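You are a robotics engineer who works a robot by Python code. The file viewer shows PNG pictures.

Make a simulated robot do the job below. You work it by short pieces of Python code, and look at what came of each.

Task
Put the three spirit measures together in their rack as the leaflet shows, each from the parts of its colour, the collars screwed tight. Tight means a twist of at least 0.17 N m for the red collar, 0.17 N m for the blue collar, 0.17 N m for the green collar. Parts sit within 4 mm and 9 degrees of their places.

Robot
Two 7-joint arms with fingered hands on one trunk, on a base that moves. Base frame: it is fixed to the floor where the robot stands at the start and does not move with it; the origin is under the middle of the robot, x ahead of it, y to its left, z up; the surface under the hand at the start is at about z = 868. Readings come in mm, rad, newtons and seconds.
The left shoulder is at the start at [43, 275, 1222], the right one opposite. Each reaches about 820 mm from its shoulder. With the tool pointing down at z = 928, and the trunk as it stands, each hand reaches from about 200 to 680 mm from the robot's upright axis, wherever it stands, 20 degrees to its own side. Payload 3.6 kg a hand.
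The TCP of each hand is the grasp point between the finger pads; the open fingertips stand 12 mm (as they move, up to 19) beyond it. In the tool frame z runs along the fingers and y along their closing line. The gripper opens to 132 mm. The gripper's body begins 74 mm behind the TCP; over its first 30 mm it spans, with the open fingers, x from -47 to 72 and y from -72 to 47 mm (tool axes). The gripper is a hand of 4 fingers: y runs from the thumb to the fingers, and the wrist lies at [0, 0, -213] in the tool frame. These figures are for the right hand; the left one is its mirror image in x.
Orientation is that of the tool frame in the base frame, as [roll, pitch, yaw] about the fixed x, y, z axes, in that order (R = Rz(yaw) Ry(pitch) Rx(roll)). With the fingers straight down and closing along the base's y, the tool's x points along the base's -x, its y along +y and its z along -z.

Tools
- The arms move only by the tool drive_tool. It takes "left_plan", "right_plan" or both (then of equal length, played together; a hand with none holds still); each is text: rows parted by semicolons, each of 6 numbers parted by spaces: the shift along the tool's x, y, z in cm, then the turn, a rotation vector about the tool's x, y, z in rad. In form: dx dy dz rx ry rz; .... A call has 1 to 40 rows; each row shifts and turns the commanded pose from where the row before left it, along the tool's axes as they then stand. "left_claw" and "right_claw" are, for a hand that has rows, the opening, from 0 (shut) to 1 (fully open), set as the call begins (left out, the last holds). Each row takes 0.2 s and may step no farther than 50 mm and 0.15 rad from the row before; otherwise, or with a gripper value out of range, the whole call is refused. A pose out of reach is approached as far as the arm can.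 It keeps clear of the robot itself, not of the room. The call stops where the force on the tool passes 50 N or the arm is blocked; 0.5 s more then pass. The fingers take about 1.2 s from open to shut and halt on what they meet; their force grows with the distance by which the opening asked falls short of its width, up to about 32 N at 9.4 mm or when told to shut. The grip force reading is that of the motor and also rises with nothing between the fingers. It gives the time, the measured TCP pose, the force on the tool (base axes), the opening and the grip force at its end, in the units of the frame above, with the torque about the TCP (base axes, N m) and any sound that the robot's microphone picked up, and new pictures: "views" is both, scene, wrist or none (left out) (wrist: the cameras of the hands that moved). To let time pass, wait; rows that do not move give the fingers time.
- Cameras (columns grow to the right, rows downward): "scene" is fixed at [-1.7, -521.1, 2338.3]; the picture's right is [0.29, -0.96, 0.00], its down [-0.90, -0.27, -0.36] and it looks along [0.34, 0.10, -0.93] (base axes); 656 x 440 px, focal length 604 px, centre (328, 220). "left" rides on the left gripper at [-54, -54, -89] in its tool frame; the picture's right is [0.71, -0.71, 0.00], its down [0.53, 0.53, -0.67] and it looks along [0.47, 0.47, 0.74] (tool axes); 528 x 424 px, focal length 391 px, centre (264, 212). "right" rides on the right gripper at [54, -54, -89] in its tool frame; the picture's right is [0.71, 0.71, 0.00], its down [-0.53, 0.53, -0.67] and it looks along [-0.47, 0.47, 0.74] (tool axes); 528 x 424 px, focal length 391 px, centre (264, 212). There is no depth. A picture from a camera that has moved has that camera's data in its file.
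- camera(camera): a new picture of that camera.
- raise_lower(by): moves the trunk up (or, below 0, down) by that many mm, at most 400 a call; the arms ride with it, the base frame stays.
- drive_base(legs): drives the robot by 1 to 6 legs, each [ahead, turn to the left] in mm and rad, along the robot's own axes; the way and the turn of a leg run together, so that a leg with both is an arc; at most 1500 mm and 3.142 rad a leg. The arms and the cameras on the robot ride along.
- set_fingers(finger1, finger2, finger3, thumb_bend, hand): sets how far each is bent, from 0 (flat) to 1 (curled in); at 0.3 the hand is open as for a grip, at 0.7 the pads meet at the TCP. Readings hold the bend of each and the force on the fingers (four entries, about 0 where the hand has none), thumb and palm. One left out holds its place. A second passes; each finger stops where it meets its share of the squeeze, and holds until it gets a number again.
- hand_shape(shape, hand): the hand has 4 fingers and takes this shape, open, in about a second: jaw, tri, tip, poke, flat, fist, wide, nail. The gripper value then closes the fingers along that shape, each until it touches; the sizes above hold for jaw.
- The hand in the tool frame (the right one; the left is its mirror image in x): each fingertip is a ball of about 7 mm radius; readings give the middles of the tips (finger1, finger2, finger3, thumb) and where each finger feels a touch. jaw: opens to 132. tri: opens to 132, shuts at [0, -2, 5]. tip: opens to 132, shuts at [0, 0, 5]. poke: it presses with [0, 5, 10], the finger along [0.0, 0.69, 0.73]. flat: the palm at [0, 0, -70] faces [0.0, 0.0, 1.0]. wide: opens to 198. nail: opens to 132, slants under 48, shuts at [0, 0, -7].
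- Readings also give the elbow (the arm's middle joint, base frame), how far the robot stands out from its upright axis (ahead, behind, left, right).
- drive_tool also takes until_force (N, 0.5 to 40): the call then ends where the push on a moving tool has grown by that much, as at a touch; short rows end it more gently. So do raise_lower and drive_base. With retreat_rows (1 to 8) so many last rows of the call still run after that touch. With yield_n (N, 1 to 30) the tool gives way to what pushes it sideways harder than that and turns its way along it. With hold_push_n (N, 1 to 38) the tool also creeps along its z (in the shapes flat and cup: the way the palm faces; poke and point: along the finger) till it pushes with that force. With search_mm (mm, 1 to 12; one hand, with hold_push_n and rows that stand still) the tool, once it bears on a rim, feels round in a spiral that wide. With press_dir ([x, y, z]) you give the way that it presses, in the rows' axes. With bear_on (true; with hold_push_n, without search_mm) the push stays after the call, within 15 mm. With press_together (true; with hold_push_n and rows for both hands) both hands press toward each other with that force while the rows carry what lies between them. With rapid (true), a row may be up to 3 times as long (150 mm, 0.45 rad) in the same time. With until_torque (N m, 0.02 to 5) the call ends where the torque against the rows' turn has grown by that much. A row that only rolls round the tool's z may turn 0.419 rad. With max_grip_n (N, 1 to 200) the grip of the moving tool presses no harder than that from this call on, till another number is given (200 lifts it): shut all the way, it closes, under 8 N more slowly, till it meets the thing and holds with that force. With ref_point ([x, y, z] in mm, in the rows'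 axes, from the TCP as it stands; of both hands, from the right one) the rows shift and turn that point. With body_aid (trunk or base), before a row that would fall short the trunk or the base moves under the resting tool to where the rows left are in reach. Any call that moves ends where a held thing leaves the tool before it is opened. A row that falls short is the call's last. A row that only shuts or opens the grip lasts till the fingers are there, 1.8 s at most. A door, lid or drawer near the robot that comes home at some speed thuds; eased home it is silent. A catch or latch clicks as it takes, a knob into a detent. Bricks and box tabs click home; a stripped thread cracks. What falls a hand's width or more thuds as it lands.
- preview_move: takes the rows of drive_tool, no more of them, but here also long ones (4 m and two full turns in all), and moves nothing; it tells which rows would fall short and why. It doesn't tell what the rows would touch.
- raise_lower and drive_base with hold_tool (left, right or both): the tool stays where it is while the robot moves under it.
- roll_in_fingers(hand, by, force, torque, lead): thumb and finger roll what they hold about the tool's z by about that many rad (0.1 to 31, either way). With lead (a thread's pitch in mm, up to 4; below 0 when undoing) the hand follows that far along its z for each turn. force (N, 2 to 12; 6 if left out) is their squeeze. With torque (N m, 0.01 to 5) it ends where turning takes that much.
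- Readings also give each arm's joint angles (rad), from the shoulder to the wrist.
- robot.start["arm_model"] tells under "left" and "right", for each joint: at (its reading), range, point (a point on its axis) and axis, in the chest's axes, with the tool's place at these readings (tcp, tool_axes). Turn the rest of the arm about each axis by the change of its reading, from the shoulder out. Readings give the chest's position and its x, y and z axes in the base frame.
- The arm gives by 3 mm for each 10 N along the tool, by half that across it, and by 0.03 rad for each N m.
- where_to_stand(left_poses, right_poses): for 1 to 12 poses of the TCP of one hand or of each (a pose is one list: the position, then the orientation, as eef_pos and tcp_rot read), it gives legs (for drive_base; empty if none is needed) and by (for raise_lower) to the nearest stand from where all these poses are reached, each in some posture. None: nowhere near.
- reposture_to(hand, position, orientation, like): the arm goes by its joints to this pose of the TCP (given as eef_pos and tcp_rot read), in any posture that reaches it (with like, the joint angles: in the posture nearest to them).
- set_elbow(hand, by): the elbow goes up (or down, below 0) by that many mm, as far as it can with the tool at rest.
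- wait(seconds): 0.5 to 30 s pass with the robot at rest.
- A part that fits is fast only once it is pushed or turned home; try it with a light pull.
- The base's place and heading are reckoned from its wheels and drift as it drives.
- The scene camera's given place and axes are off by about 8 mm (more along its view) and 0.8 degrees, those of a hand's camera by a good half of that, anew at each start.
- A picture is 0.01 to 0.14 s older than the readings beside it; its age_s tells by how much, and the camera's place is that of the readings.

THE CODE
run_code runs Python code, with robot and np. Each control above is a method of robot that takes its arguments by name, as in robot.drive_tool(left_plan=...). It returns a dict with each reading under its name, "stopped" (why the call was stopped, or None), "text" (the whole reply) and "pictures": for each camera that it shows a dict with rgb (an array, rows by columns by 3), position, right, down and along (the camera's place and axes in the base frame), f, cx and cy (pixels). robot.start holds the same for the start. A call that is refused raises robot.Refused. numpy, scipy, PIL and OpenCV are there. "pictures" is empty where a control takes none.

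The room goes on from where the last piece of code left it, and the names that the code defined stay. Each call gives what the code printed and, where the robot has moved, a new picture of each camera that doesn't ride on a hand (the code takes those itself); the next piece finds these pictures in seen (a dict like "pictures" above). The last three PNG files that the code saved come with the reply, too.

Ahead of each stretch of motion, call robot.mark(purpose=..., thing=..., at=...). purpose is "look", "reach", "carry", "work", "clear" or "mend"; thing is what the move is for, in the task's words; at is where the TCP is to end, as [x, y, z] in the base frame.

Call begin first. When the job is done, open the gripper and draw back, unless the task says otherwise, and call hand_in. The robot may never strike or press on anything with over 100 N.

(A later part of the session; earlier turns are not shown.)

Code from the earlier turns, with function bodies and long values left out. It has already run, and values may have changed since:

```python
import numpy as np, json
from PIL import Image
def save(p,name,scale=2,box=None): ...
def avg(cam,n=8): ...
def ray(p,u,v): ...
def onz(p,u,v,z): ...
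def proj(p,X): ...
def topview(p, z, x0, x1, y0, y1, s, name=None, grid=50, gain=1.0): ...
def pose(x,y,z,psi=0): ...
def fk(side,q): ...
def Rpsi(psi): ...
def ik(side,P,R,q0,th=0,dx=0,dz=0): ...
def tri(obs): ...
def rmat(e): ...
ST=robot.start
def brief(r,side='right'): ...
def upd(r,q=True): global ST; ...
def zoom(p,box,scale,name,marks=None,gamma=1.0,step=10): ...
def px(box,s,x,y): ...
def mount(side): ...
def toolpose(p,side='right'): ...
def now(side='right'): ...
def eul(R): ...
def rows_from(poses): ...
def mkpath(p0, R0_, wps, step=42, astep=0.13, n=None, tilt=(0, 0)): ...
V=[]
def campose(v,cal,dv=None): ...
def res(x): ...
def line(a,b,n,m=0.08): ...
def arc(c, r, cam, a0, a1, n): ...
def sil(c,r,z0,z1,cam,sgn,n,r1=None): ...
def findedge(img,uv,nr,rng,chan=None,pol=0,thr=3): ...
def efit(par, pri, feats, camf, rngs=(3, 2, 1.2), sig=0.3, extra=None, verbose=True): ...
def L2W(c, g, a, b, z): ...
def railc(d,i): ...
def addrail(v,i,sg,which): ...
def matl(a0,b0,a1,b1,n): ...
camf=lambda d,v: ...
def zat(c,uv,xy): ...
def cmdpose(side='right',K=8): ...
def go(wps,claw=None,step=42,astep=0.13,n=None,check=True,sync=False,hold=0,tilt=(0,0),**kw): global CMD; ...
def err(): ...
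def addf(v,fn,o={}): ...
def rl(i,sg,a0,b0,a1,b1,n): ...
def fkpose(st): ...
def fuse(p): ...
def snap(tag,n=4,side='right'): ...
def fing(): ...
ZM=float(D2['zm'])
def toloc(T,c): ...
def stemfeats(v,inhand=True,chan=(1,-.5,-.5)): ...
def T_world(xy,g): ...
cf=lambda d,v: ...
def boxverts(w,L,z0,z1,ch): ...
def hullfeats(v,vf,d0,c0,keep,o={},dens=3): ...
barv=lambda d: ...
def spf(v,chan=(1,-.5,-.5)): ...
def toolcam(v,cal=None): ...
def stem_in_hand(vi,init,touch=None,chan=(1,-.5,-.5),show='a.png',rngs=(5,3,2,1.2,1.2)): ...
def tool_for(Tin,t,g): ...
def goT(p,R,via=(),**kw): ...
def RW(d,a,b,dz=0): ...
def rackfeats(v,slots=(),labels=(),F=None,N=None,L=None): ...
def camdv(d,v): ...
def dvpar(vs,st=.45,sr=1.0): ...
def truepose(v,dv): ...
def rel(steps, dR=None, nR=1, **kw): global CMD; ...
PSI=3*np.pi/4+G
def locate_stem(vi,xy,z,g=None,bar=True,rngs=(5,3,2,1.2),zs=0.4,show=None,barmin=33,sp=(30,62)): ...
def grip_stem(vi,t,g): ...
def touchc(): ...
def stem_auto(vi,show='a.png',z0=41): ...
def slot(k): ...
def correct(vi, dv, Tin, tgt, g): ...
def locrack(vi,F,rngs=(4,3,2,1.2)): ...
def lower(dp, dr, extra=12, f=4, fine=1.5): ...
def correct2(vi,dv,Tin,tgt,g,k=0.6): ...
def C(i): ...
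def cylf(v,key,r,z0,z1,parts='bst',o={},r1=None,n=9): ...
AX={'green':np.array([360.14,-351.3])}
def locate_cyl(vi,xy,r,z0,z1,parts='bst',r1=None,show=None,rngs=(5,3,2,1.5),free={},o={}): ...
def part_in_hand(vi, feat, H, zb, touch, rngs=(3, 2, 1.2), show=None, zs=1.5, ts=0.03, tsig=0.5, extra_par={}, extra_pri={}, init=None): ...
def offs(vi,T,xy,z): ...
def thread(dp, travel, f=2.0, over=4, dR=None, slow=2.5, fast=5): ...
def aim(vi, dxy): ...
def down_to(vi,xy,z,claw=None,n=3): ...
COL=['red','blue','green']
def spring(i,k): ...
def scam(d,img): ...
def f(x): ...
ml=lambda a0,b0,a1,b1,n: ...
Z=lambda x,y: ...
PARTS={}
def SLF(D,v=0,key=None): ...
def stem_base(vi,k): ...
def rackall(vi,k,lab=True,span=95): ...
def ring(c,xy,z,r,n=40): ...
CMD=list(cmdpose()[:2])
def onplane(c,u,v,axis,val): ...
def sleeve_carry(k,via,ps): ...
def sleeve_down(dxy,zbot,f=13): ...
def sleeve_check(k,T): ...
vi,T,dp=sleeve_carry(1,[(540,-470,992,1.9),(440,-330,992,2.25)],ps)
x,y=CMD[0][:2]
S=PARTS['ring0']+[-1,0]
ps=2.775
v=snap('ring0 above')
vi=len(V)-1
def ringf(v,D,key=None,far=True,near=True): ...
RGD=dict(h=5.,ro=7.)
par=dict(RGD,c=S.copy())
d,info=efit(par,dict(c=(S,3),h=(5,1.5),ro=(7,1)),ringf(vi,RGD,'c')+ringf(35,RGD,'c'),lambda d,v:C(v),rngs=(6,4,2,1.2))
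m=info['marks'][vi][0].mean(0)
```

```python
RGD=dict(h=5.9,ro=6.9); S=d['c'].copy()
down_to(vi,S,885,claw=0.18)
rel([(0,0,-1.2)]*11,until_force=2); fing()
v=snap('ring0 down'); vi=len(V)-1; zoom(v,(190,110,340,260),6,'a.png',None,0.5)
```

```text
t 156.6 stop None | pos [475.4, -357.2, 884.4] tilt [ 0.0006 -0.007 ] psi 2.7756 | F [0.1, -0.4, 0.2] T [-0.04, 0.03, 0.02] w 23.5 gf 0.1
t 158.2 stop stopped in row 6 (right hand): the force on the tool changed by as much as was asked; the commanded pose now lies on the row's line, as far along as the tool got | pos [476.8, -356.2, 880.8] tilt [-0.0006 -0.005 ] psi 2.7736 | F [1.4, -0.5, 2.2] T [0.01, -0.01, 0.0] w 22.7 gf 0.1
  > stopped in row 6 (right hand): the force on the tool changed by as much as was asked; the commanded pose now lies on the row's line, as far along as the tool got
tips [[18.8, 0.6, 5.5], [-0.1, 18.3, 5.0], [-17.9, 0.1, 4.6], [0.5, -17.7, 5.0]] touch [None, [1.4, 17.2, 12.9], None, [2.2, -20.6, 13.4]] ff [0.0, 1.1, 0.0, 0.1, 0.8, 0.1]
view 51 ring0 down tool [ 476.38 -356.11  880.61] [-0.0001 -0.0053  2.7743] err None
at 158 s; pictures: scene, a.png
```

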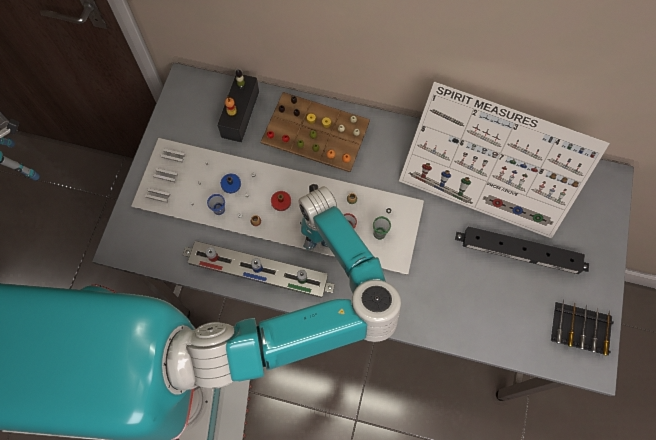

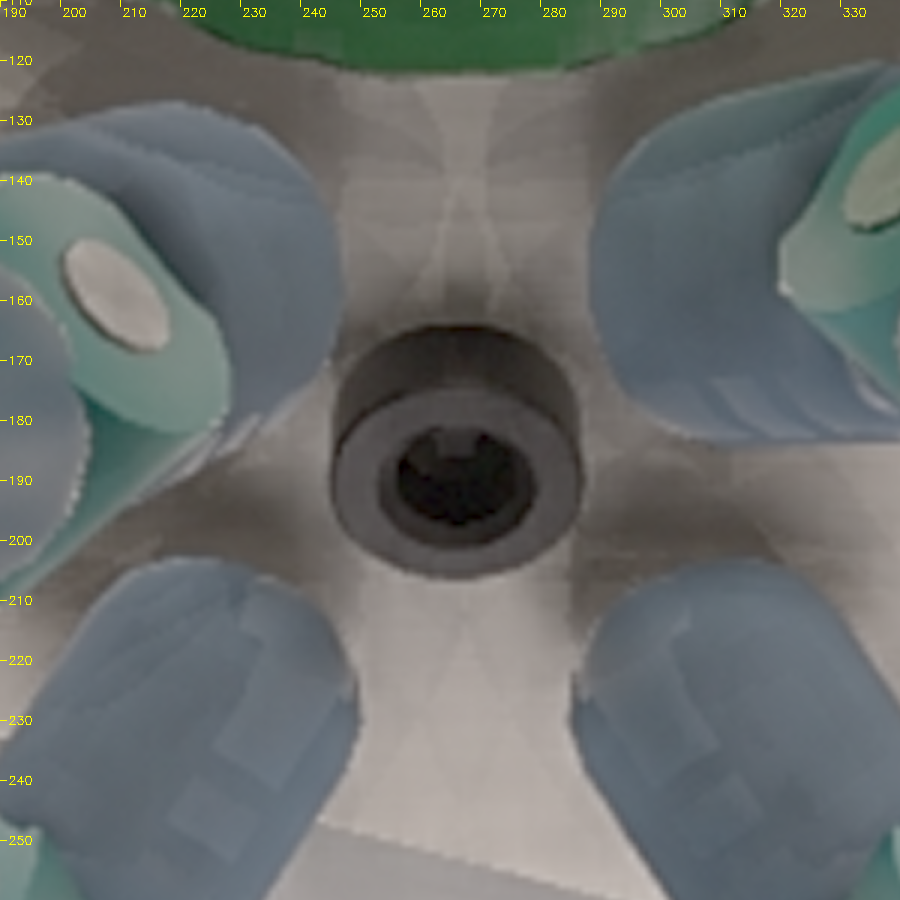

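```python
rel([(0,0,0)]*5,claw=0.0,max_grip_n=4,hold_push_n=3); fing()
v=snap('ring0 grip'); a=zoom(v,(215,140,315,240),6,None,None,0.45)
robot.mark(purpose='carry',thing='sealing ring',at=[*AX['green'],933])
rel([(0,0,4),(0,0,8),(0,0,8)]); fing()
v=snap('ring0 lifted'); b=zoom(v,(215,140,315,240),6,None,None,0.45); Image.fromarray(np.hstack([a,b])).save('a.png')
```

```text
t 159.8 stop None | pos [475.0, -355.5, 882.5] tilt [-0.0006 -0.005 ] psi 2.7736 | F [1.3, -0.8, 3.0] T [0.0, -0.01, -0.02] w 8.3 gf 4.5
  > right_mean force: [-0.04, -0.21, 3.44]
tips [[10.0, -0.1, 5.8], [-0.6, 10.0, 5.5], [-9.8, -0.1, 5.6], [-0.5, -10.1, 4.6]] touch [[7.5, 0.4, 7.6], [0.5, 7.0, 8.4], [-6.2, -0.1, 8.7], [0.0, -6.8, 8.0]] ff [3.0, 2.8, 2.7, 0.0, 2.8, 0.0]
view 52 ring0 grip tool [ 475.3  -356.34  882.28] [-0.     -0.0055  2.774 ] err None
t 161.2 stop stopped in row 3 (right hand): the held thing left the tool; the commanded pose is now the measured one | pos [476.7, -355.6, 899.2] tilt [-0.0006 -0.005 ] psi 2.7736 | F [1.0, -0.4, 0.5] T [0.01, 0.03, -0.02] w 1.0 gf 3.9
  > stopped in row 3 (right hand): the held thing left the tool; the commanded pose is now the measured one
tips [[8.5, -0.1, 5.4], [-0.1, 4.8, 5.4], [-9.4, 0.8, 4.2], [0.4, -5.0, 5.6]] touch None ff [0.0, 0.0, 0.0, 0.1, 0.1, 0.0]
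view 53 ring0 lifted tool [ 476.18 -355.69  899.99] [-0.     -0.0058  2.7742] err None
at 161 s; pictures: scene, a.png
```

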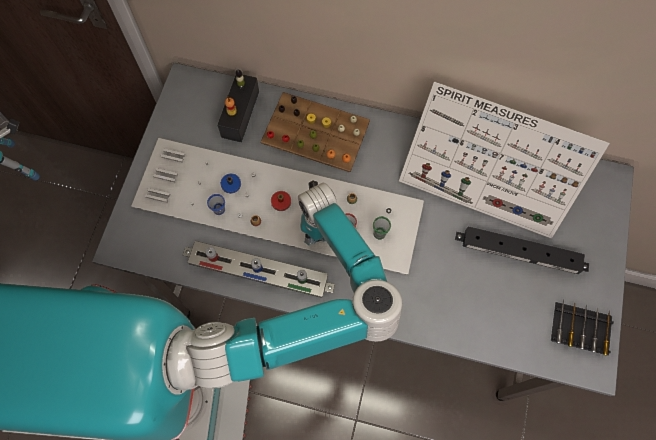

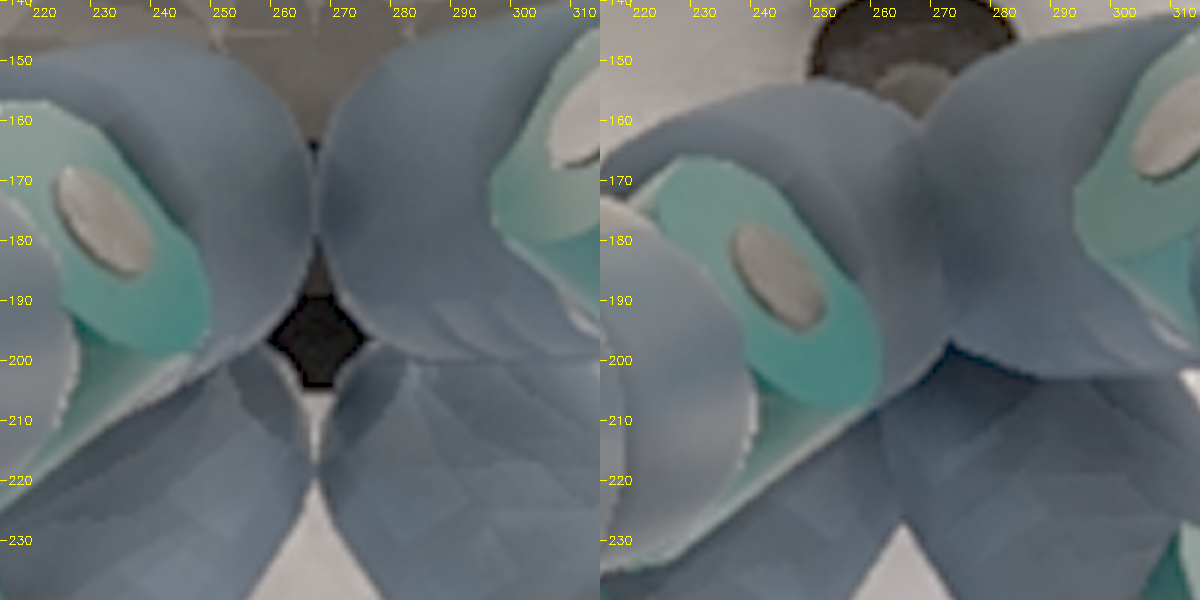

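```python
robot.mark(purpose='mend',thing='sealing ring',at=[476,-356,872])
CMD=None
go([(476,-356.3,940,2.775)],step=25)
r=upd(robot.hand_shape(shape='nail',hand='right')); fing(); print(r['right_bend'])
v=snap('nail open'); vi=len(V)-1; save(v,'a.png',2)
d,info=efit(dict(c=S.copy()),dict(c=(S,3)),ringf(vi,RGD,'c'),lambda d,v:C(v),rngs=(6,4,2,1.2)); print(d)
```

```text
t 162.2 stop None | pos [478.5, -355.9, 939.8] tilt [-0.0006 -0.005 ] psi 2.7736 | F [-1.0, -0.8, -0.5] T [0.01, -0.04, 0.0] w 0.6 gf 4.1
t 163.1 stop None | pos [477.2, -355.6, 939.3] tilt [-0.0006 -0.005 ] psi 2.7736 | F [-0.3, -0.1, 0.0] T [0.01, 0.02, -0.01] w 126.1 gf 0.1
tips [[90.6, -0.4, -5.4], [-0.8, 67.4, 6.7], [-91.5, 0.3, -6.2], [-0.6, -68.9, 6.9]] touch None ff [0.0, 0.0, 0.0, 0.0, 0.0, 0.0]
[0.11, 0.33, 0.11, 0.32]
view 54 nail open tool [ 477.19 -356.14  939.02] [-0.0004 -0.0058  2.774 ] err [ 1.19  0.16 -0.98]
n 30 med|r| 0.088 rms 0.066 cost 2.2
{'c': array([ 474.936196 , -356.5610892])}
at 163 s; pictures: scene, a.png
```

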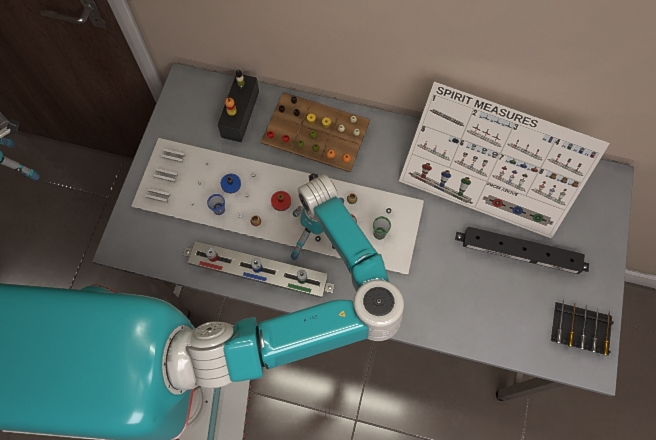

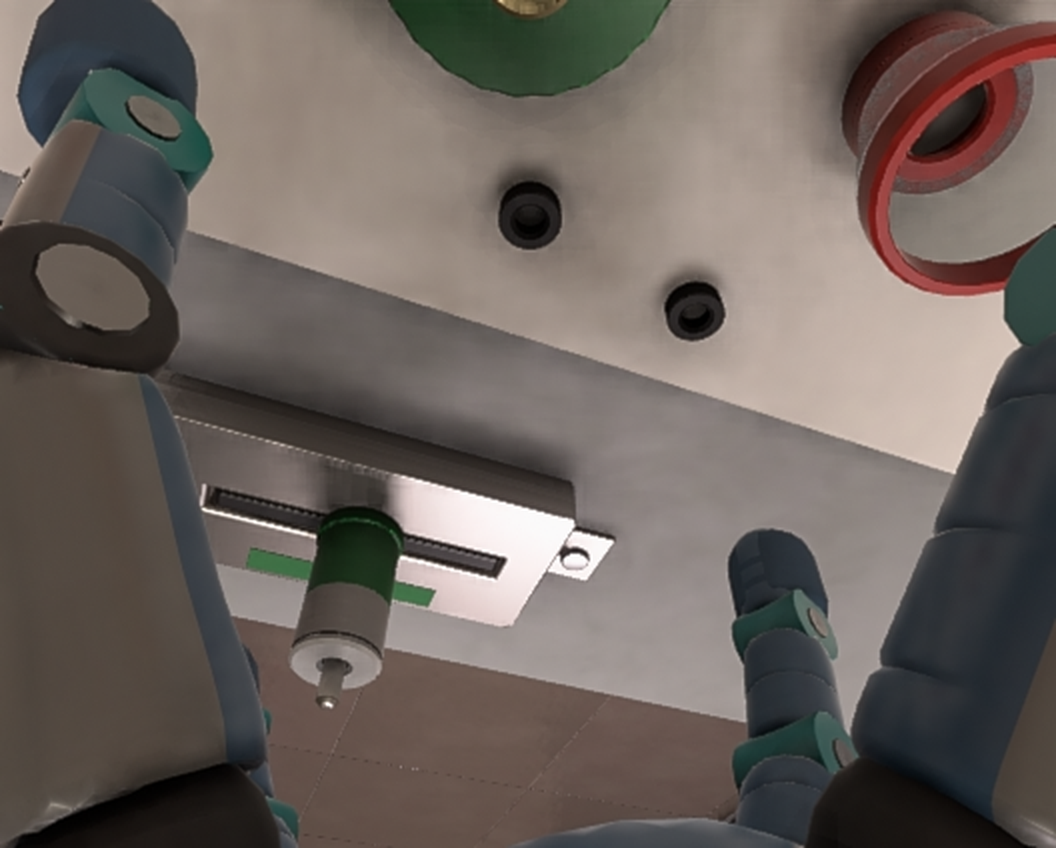

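```python
ps=np.radians(66); S=np.array([475.2,-356.4])
go([(S[0]+.5,S[1],936,2.0),(S[0],S[1],912,ps)],claw=0.18,astep=0.14); fing(); print(ST['right_bend'])
v=snap('nail above ring0'); vi=len(V)-1; save(v,'a.png',2)
d,info=efit(dict(c=S.copy()),dict(c=(S,3)),ringf(vi,RGD,'c'),lambda d,v:C(v),rngs=(6,4,2,1.2)); print(d)
```

```text
t 166.3 stop None | pos [476.2, -355.8, 911.1] tilt [-0.0026 -0.002 ] psi 1.1506 | F [0.3, 0.1, 0.5] T [-0.04, -0.04, 0.02] w 24.2 gf 0.0
tips [[95.5, -0.1, -8.0], [-0.5, 19.5, -6.7], [-93.1, 0.1, -5.8], [0.1, -18.7, -6.6]] touch None ff [0.1, 0.0, 0.0, 0.0, 0.0, 0.0]
[0.06, 0.68, 0.08, 0.56]
view 55 nail above ring0 tool [ 475.65 -355.77  910.97] [-0.0016 -0.0027  1.1493] err [ 0.45  0.63 -1.03]
n 30 med|r| 0.059 rms 0.078 cost 1.4
{'c': array([ 475.12992197, -354.86227472])}
at 166 s; pictures: scene, a.png
```

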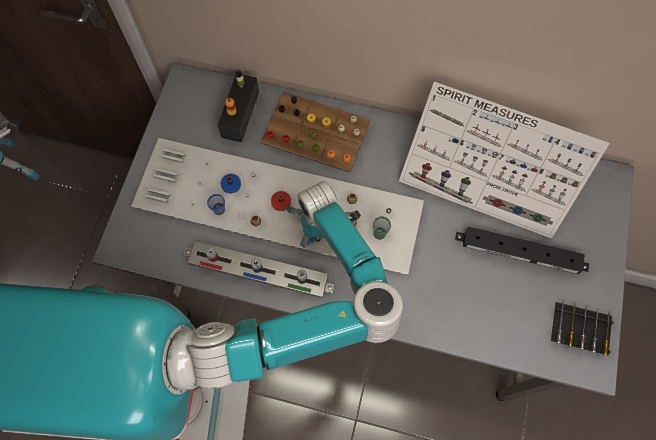

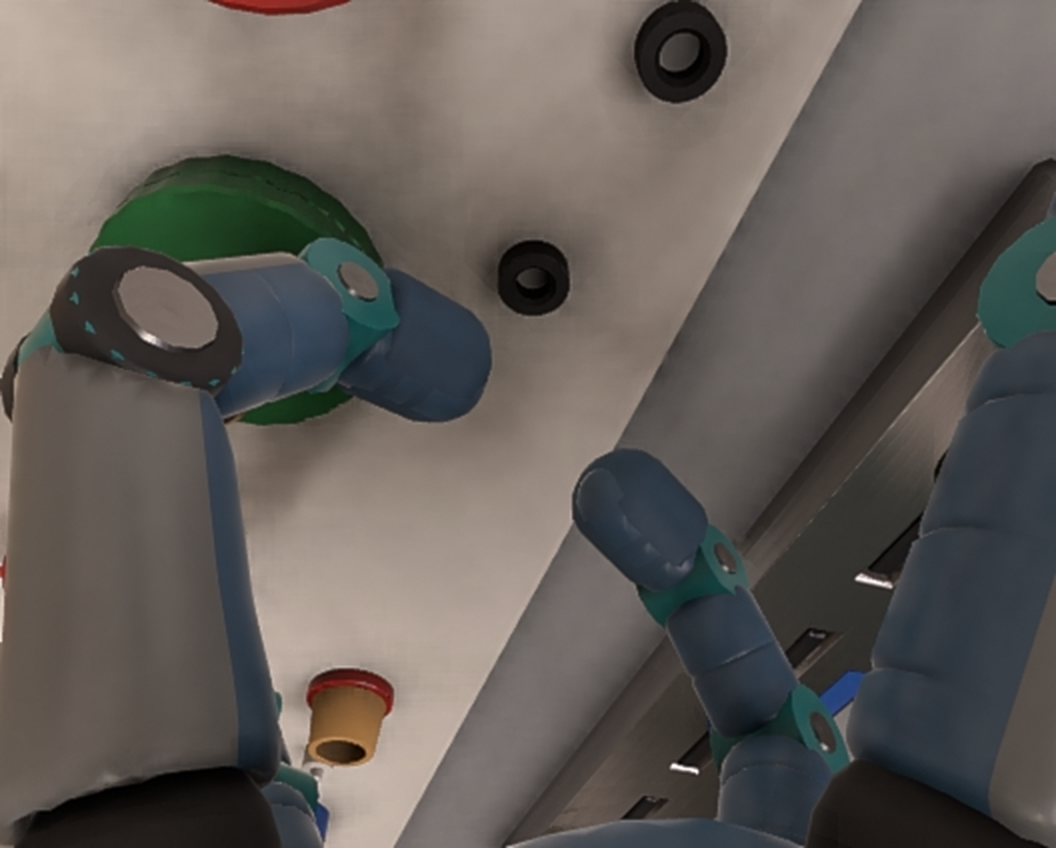

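```python
S=np.array([475.1,-355.3]); tp=V[vi]['tp']; dxy=S-tp[:2]+0.3*(tp-CMD[0])[:2]
rel([(dxy[0]*.6,dxy[1]*.6,-11),(dxy[0]*.4,dxy[1]*.4,-14),(0,0,-10)],dR=(0,0,-np.radians(2.5)),nR=2)
v=snap('nail pre'); vi=len(V)-1; fing()
d,info=efit(dict(c=S.copy()),dict(c=(S,3)),ringf(vi,RGD,'c'),lambda d,v:C(v),rngs=(5,3,2,1.2)); print(d,'in tool',V[vi]['tR'].T@(np.r_[d['c'],868]-V[vi]['tp']))
save(v,'a.png',2)
```

```text
t 167.4 stop None | pos [474.9, -357.3, 875.8] tilt [ 0.0016 -0.001 ] psi 1.1116 | F [-0.5, -0.1, -0.4] T [-0.02, -0.01, 0.0] w 24.2 gf 0.1
view 56 nail pre tool [ 474.83 -355.77  875.87] [ 0.002  -0.0005  1.1114] err [ 0.04 -0.03 -1.13]
tips [[94.3, 0.0, -8.1], [-0.5, 19.5, -6.7], [-92.9, 0.7, -7.0], [0.1, -18.7, -6.6]] touch None ff [0.0, 0.1, 0.0, 0.0, 0.0, 0.0]
n 29 med|r| 0.046 rms 0.092 cost 1.3
{'c': array([ 474.83799722, -355.43335514])} in tool [-0.30376047  0.12889124  7.86904374]
at 167 s; pictures: scene, a.png
```

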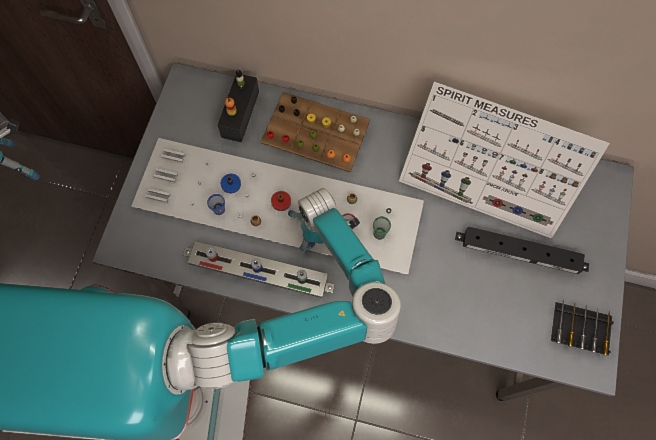

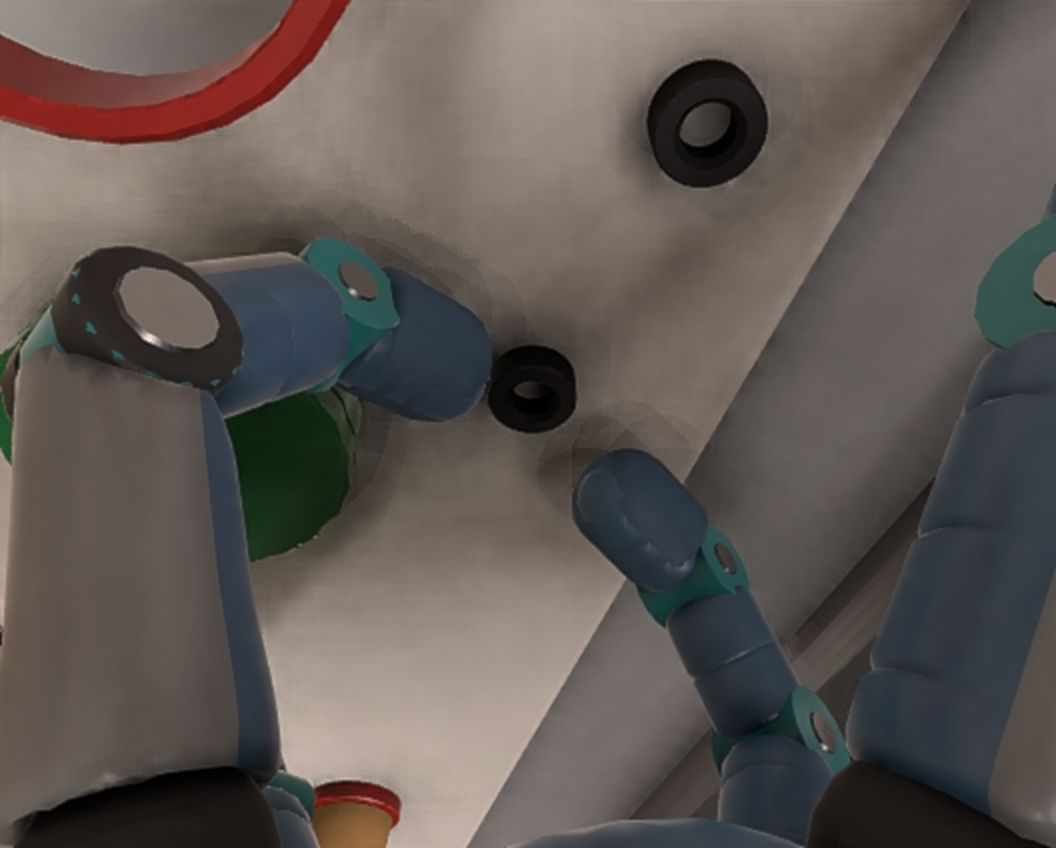

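```python
robot.mark(purpose='reach',thing='sealing ring',at=[*S,869])
rel([(0,0,-1.2)]*9,until_force=3); fing()
assert ST['stopped']
rel([(0,0,0)]*6,claw=0.0,max_grip_n=5,hold_push_n=3); fing()
v=snap('nail grip'); zoom(v,(190,130,350,290),5,'a.png',None,0.45)
```

```text
t 170.1 stop stopped in row 9 (right hand): the force on the tool changed by as much as was asked; the commanded pose now lies on the row's line, as far along as the tool got | pos [475.0, -356.4, 867.4] tilt [-0.0006  0.002 ] psi 1.1126 | F [0.3, 0.7, 2.4] T [0.0, 0.0, -0.02] w 24.2 gf 0.1
  > stopped in row 9 (right hand): the force on the tool changed by as much as was asked; the commanded pose now lies on the row's line, as far along as the tool got
tips [[94.3, 0.0, -8.1], [-0.5, 19.5, -6.7], [-93.7, 0.2, -7.6], [0.8, -18.7, -6.8]] touch [None, [-0.2, 18.7, -1.1], None, [0.1, -18.2, -1.1]] ff [0.0, 0.6, 0.1, 0.0, 2.0, 0.0]
t 171.5 stop None | pos [474.9, -356.0, 867.3] tilt [-0.0026 -0.004 ] psi 1.1126 | F [-0.2, 1.0, 1.9] T [0.18, -0.09, 0.02] w 11.1 gf 5.2
  > right_mean force: [-0.09, 0.38, 2.57]
tips [[86.9, -0.5, -2.2], [-0.1, 10.8, -8.4], [-91.9, 0.2, -4.9], [0.1, -10.4, -8.7]] touch [None, [0.3, 6.0, -6.8], [-92.1, 0.2, -0.5], [-0.1, -6.4, -6.5]] ff [0.0, 3.0, 2.0, 0.0, 3.0, 0.0]
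view 57 nail grip tool [ 474.68 -355.25  867.67] [-0.0001 -0.0057  1.1125] err None
at 172 s; pictures: scene, a.png
```

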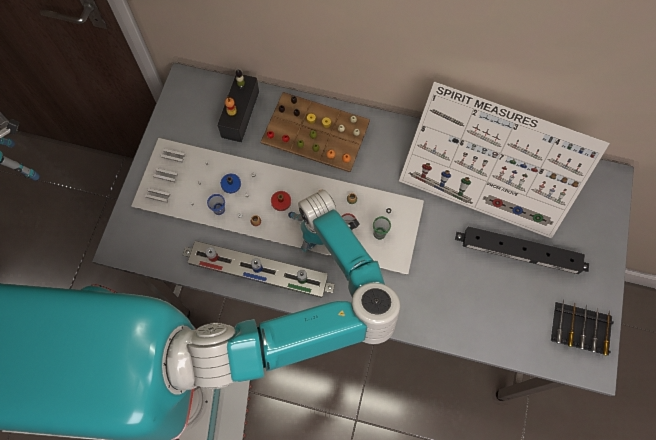

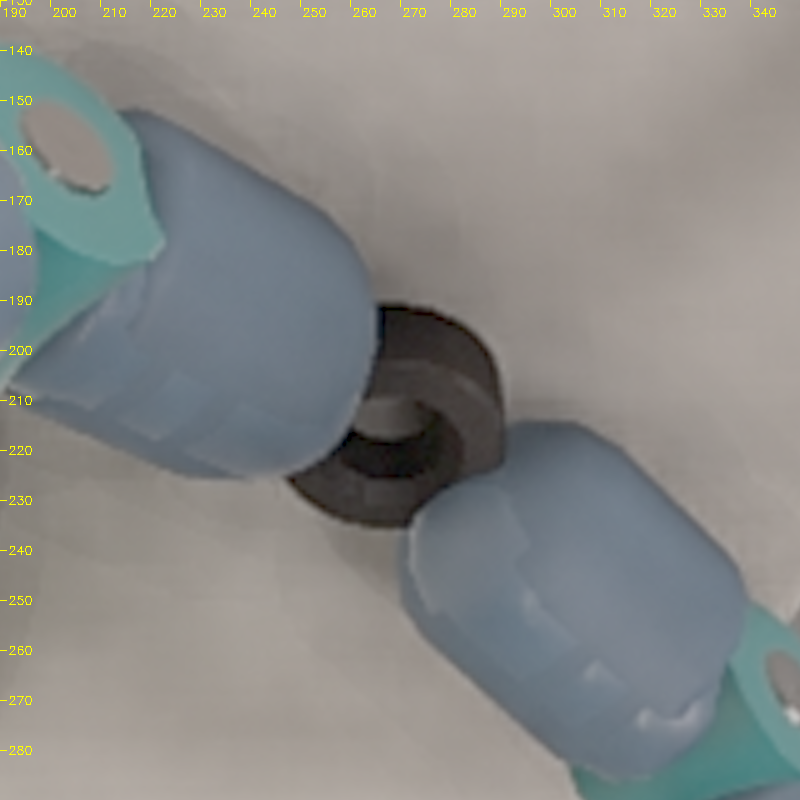

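```python
robot.mark(purpose='carry',thing='sealing ring',at=[*AX['green'],920])
rel([(0,0,4),(0,0,8),(0,0,8),(0,0,8)]); fing()
v=snap('ring0 lifted'); zoom(v,(190,130,350,290),5,'a.png',None,0.45)
```

```text
t 172.7 stop None | pos [475.7, -355.2, 895.9] tilt [-0.0006  0.002 ] psi 1.1136 | F [0.6, -0.7, 0.5] T [0.0, 0.03, -0.02] w 10.5 gf 4.8
tips [[85.9, -0.2, -1.2], [-0.1, 10.8, -8.4], [-80.4, 0.4, 2.2], [0.1, -10.4, -8.7]] touch [None, [0.1, 5.9, -5.5], None, [-0.4, -7.2, -5.7]] ff [0.0, 2.7, 0.0, 0.0, 2.6, 0.1]
view 58 ring0 lifted tool [ 475.36 -355.14  895.62] [0.0006 0.0006 1.1119] err [0.47 0.67 1.76]
at 173 s; pictures: scene, a.png
```

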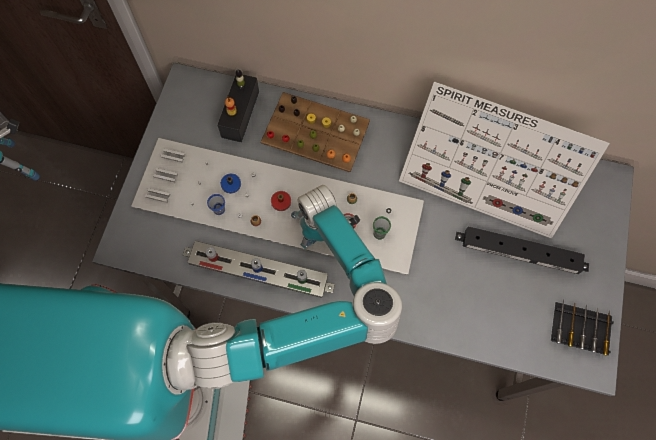

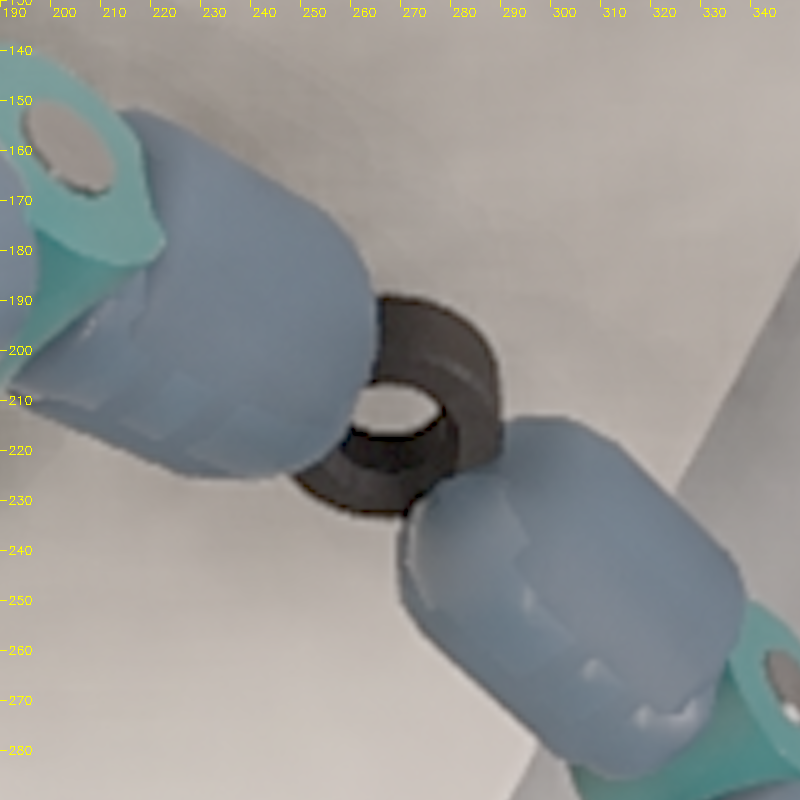

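```python
ps=eul(CMD[1])[2]; x,y=CMD[0][:2]; s1=AX['green']
go([(x-3,y,930,ps),(x-30,y+1,952,ps),(s1[0]+14,s1[1],952,ps),(s1[0],s1[1],944,ps)],step=34); fing()
v=snap('ring0 over green'); vi=len(V)-1; save(v,'b.png',2); zoom(v,(215,110,325,245),6,'a.png',None,0.45)
```

```text
t 174.3 stop None | pos [360.9, -352.5, 942.5] tilt [-0.0006  0.002 ] psi 1.1136 | F [0.8, -0.9, 0.6] T [-0.01, -0.01, 0.02] w 10.4 gf 4.8
tips [[85.9, -0.2, -1.2], [-0.1, 10.8, -8.4], [-79.2, 0.3, 2.2], [0.1, -10.4, -8.7]] touch [None, [0.5, 5.7, -2.6], None, [1.1, -7.1, -3.4]] ff [0.1, 2.7, 0.1, 0.1, 2.7, 0.0]
view 59 ring0 over green tool [ 361.01 -351.03  943.65] [-0.0004  0.0001  1.1133] err [ 0.71  0.4  -0.35]
at 174 s; pictures: scene, b.png, a.png
```

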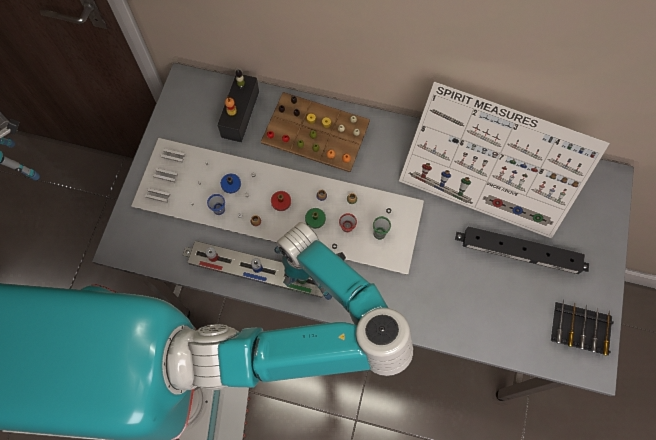

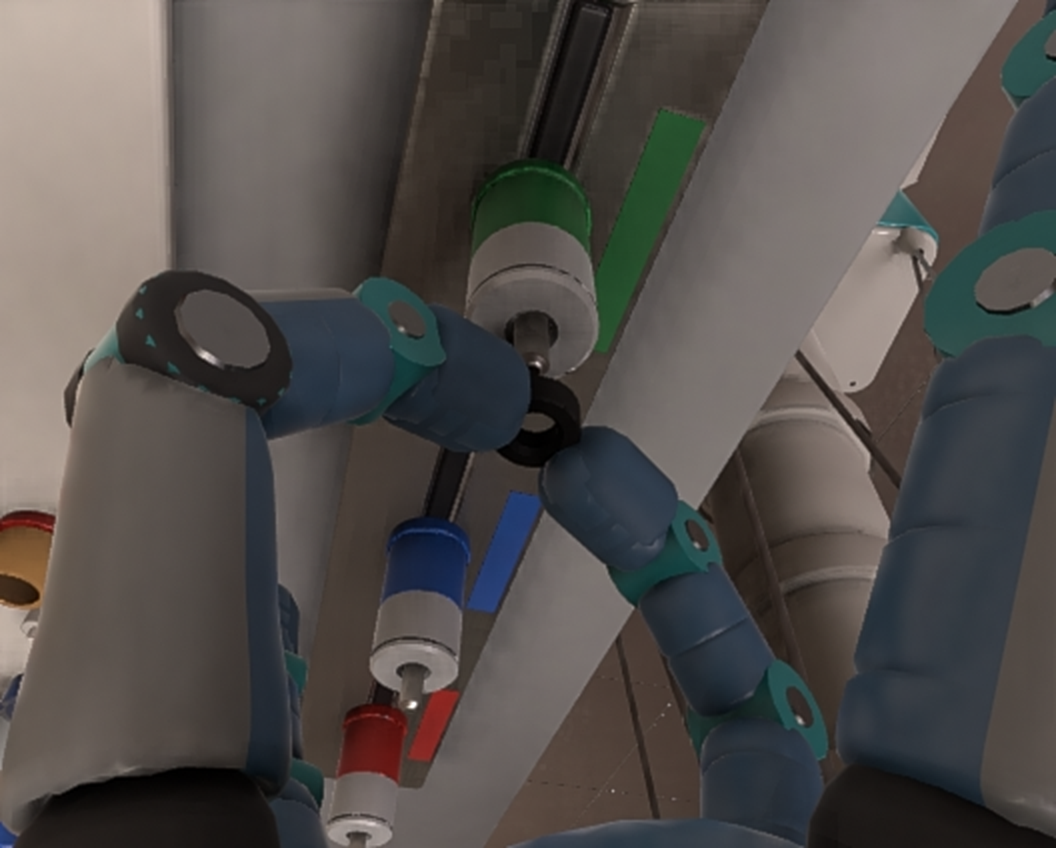

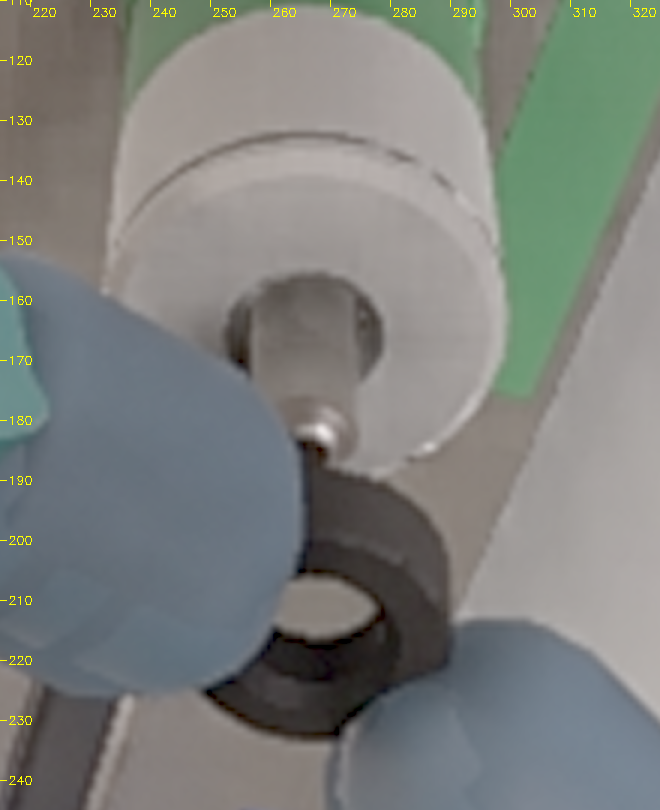

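```python
RGF=[(0,lambda d,c:arc([0,0,0.3],6.9,c,178,255,10),{}),(0,lambda d,c:arc([0,0,5.6],6.9,c,-8,45,8),{}),(0,lambda d,c:arc([0,0,0.9],3.35,c,-45,35,7),{})]
def ring_in_hand(vi,init,show='a.png',rngs=(4,2,1.2)):
    return part_in_hand(vi,RGF,6,init[2],np.r_[init[0],touchc2(),-3.],show=show,init=[*init,0,0],rngs=rngs,zs=0.5,ts=0.05,tsig=1.0)
def touchc2():
    t=ST['right_fingertips']; return .5*(t[1][1]+t[3][1])
def axis_fit(vi,k,show=None,parts='sg'):
    c0=C(vi); zs=877.4
    F=[(0,lambda d,c,a=a:sil(d['c'],3.0,d['z']+919,d['z']+926,c,a,6),dict(thr=1.5)) for a in(1,-1)]+[(0,lambda d,c:arc([*d['c'],d['z']+927.15],3.0,c,130,230,7),dict(thr=1.0))]
    F+=[(0,lambda d,c:arc([*d['c'],d['z']+zs+22],12.05,c,115,245,14),{}),(0,lambda d,c:arc([*d['c'],d['z']+873.6],12.77,c,125,235,12),{})]+[(0,lambda d,c,a=a:sil(d['c'],12.05,d['z']+zs+5,d['z']+zs+34,c,a,10),{}) for a in(1,-1)]
    d,info=efit(dict(c=AX[COL[k]].copy(),z=0.),dict(c=(AX[COL[k]],1.5),z=(0,.5)),F,lambda d,v:c0,rngs=(4,3,2,1.2)); print('axis',d['c'].round(2),'dz',round(d['z'],2),'vs',AX[COL[k]].round(2),info['sd']['c'].round(2))
    if show: zoom(V[vi],(220,65,320,200),4.5,show,info['marks'][0],0.5)
    return d['c'],d['z']
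T57=ring_in_hand(57,[-0.3,0.2,3.0],show=None); print('expected z',V[57]['tp'][2]-ZM)
T=ring_in_hand(vi,[-0.3,0.2,3.6]); c_,dz=axis_fit(vi,2,'b.png')
dp,ax=offs(vi,T,c_,929); print(dp)
```

```text
n 14 med|r| 0.068 rms 0.231 cost 3.0
bottom [-0.51  0.95  3.  ] [0.26 0.28 0.4 ] tilt [ 0.0373 -0.0031] [0.0337 0.0306] top [-0.49  0.72 -3.  ] touch [-0.3  0.2 -3. ] {}
expected z 2.993175283195569
n 11 med|r| 0.122 rms 0.265 cost 3.4
bottom [-0.46  1.03  3.72] [0.28 0.3  0.44] tilt [0.0504 0.0027] [0.0305 0.0449] top [-0.48  0.73 -2.27] touch [-0.3  0.2 -3. ] {}
n 55 med|r| 0.237 rms 0.399 cost 27.6
axis [ 360.84 -349.99] dz 0.89 vs [ 360.3  -351.42] [0.05 0.11]
part bottom [ 360.29 -350.16  939.92] axis [ 0.0461 -0.0196  0.9987] target [ 360.84 -349.99]
[  0.55192125   0.17269008 -10.92097265]
at 174 s; pictures: a.png, b.png
```

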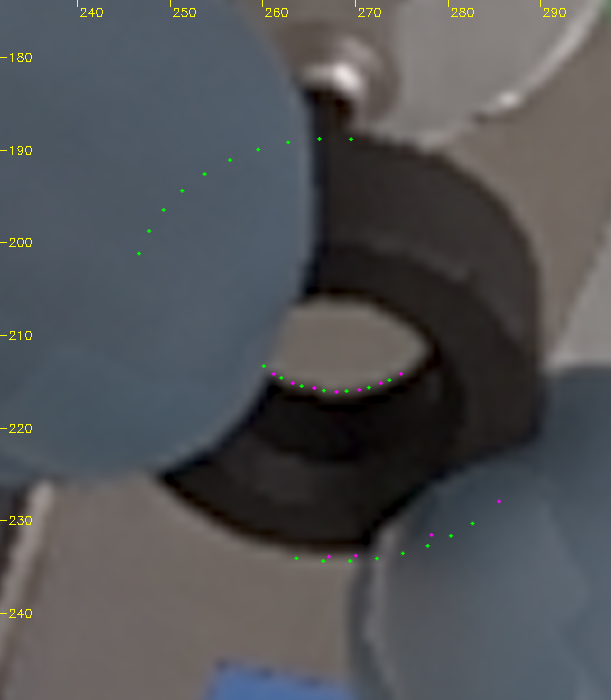

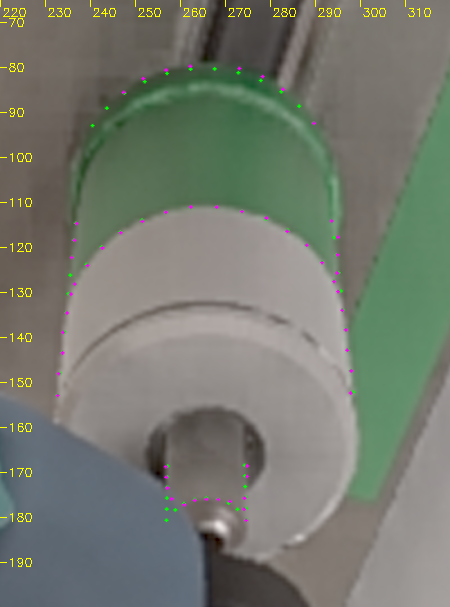

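```python
RGF=[(0,lambda d,c:arc([0,0,0.3],6.9,c,100,175,10),{}),(0,lambda d,c:arc([0,0,5.6],6.9,c,-50,5,8),{}),(0,lambda d,c:arc([0,0,0.9],3.35,c,-35,55,8),{}),(0,lambda d,c:arc([0,0,5.9],4.2,c,140,200,6),{})]
T57=ring_in_hand(57,[-0.3,0.2,3.0],show=None)
T=ring_in_hand(vi,[-0.3,0.2,3.6]); dp,ax=offs(vi,T,c_,929); print(dp)
```

```text
n 29 med|r| 0.053 rms 0.098 cost 1.9
bottom [-0.47  1.07  3.03] [0.18 0.21 0.29] tilt [ 0.0051 -0.0187] [0.0123 0.0107] top [-0.36  1.03 -2.97] touch [-0.3  0.2 -3. ] {}
n 32 med|r| 0.13 rms 0.218 cost 7.3
bottom [-0.39  1.07  3.86] [0.19 0.2  0.29] tilt [ 0.0697 -0.0073] [0.014  0.0133] top [-0.34  0.65 -2.13] touch [-0.3  0.2 -3. ] {}
part bottom [ 360.22 -350.2   939.79] axis [ 0.059  -0.037   0.9976] target [ 360.84 -349.99]
[  0.62163921   0.21711341 -10.78765499]
at 174 s; pictures: a.png
```

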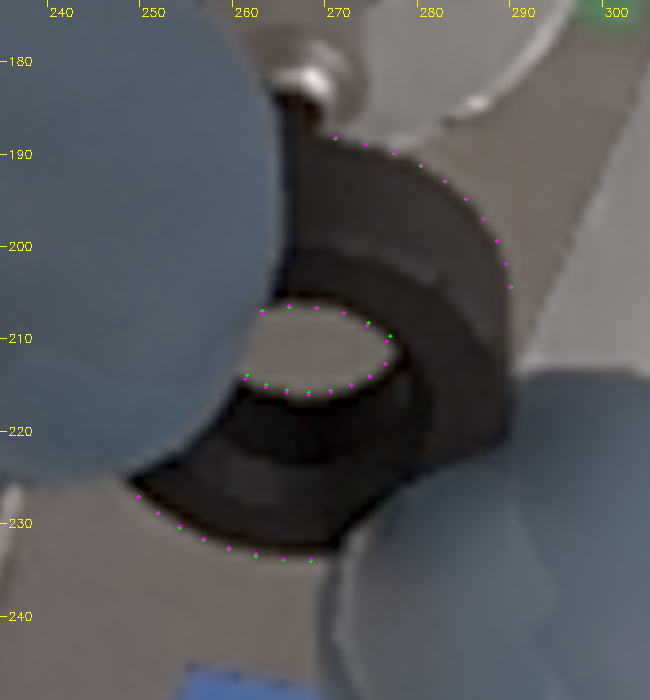

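```python
def ring_down(dxy,zbot,f=6):
    h=zbot-932; st=[(dxy[0]*.6,dxy[1]*.6,-h*.5),(dxy[0]*.4,dxy[1]*.4,-h*.5)]+[(0,0,-2)]*6+[(0,0,-1.3)]*6
    return rel(st,until_force=f)
robot.mark(purpose='work',thing='sealing ring',at=[*AX['green'],921])
ring_down([0.6,0.2],939); fing()
v=snap('ring0 on'); vi=len(V)-1; zoom(v,(205,130,335,270),6,'a.png',None,0.5)
```

```text
t 177.9 stop stopped in row 14 (right hand): the force on the tool changed by as much as was asked; the commanded pose now lies on the row's line, as far along as the tool got | pos [360.4, -350.8, 920.5] tilt [-0.0006  0.002 ] psi 1.1136 | F [0.6, -0.3, 3.5] T [0.02, -0.01, 0.01] w 11.3 gf 5.0
  > stopped in row 14 (right hand): the force on the tool changed by as much as was asked; the commanded pose now lies on the row's line, as far along as the tool got
tips [[85.9, -0.2, -1.2], [-0.1, 10.8, -8.4], [-79.2, 0.3, 2.2], [-0.8, -9.8, -9.0]] touch [None, [0.1, 5.6, -4.5], None, [-0.2, -6.6, -5.7]] ff [0.1, 3.7, 0.0, 0.1, 4.8, 0.0]
view 60 ring0 on tool [ 360.44 -350.22  920.21] [-0.0006  0.0005  1.1115] err None
at 178 s; pictures: scene, a.png
```

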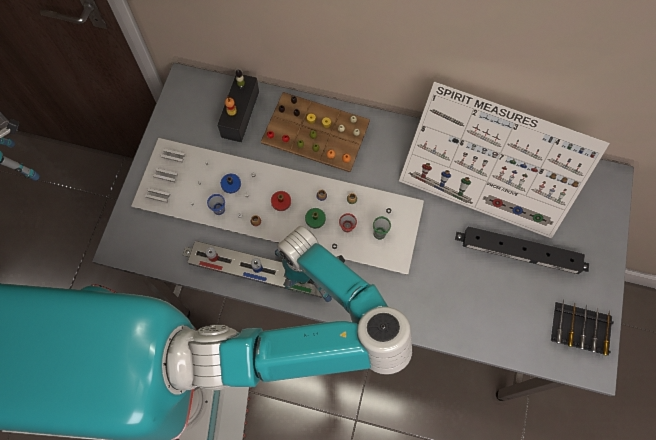

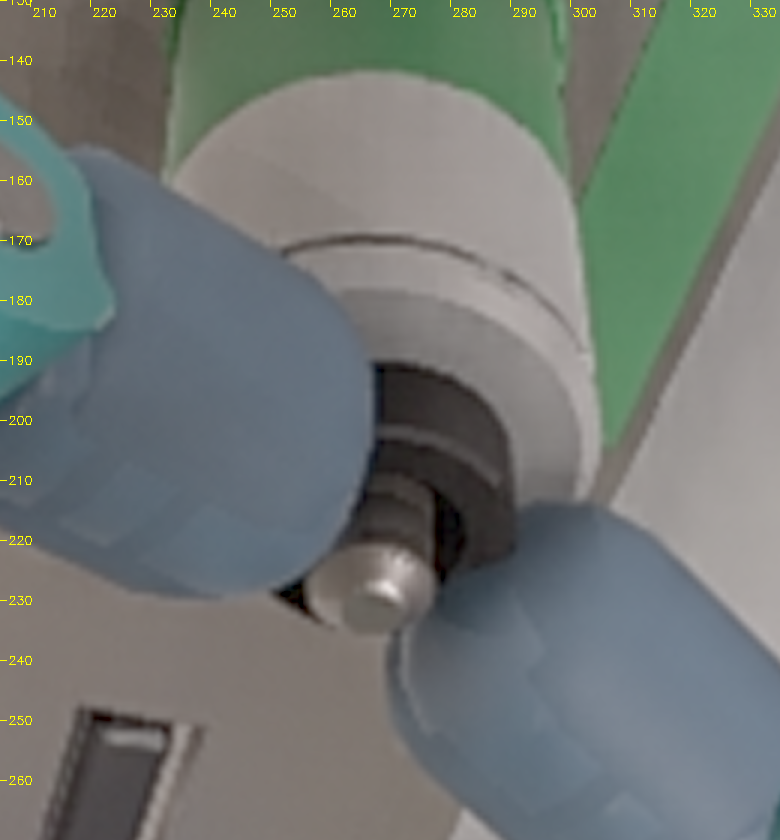

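```python
def ring_approach(S,ps,via):
    robot.mark(purpose='clear',thing='sealing ring',at=[*V[-1]['tp'][:2],950])
    rel([(0,0,0)]*2,claw=0.18); x,y=CMD[0][:2]; p0=eul(CMD[1])[2]
    robot.mark(purpose='reach',thing='sealing ring',at=[*S,868])
    go([(x,y,948,p0)]+via+[(S[0],S[1],945,ps),(S[0],S[1],915,ps)],step=40,astep=0.14); fing()
    v=snap('ring above'); vi=len(V)-1; save(v,'b.png',2)
    d,info=efit(dict(c=S.copy()),dict(c=(S,3)),ringf(vi,RGD,'c'),lambda d,v:C(v),rngs=(7,5,3,1.2)); print(d,S); return vi,d['c']
d,info=efit(dict(c=PARTS['ring1'].copy()),dict(c=(PARTS['ring1'],3)),ringf(54,RGD,'c')+ringf(56,RGD,'c'),lambda d,v:C(v),rngs=(7,5,3,1.2)); print(d)
vi,S=ring_approach(d['c'],2.01,[(410,-375,958,1.55)])
```

```text
n 49 med|r| 0.253 rms 0.51 cost 29.7
{'c': array([ 467.98225923, -402.39051327])}
t 179.5 stop None | pos [360.2, -350.8, 920.1] tilt [0.0006 0.002 ] psi 1.1136 | F [0.0, -0.6, 2.6] T [0.03, 0.05, 0.02] w 25.2 gf 0.0
  > right_mean force: [0.12, 0.16, 1.88]
t 181.7 stop None | pos [467.9, -402.7, 914.5] tilt [-0.0004  0.001 ] psi 2.0086 | F [0.0, -0.7, 1.7] T [-0.03, 0.01, -0.02] w 23.8 gf 0.0
tips [[94.8, -0.1, -6.7], [0.2, 18.9, -6.4], [-95.7, 0.0, -9.0], [1.0, -19.0, -6.7]] touch None ff [0.1, 0.1, 0.1, 0.2, 0.1, 0.1]
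view 61 ring above tool [ 467.06 -402.17  914.45] [-0.0005  0.0002  2.0087] err [-0.93  0.22 -0.55]
n 30 med|r| 0.265 rms 0.079 cost 9.9
{'c': array([ 468.32714552, -401.79618723])} [ 467.98225923 -402.39051327]
at 182 s; pictures: scene, b.png
```

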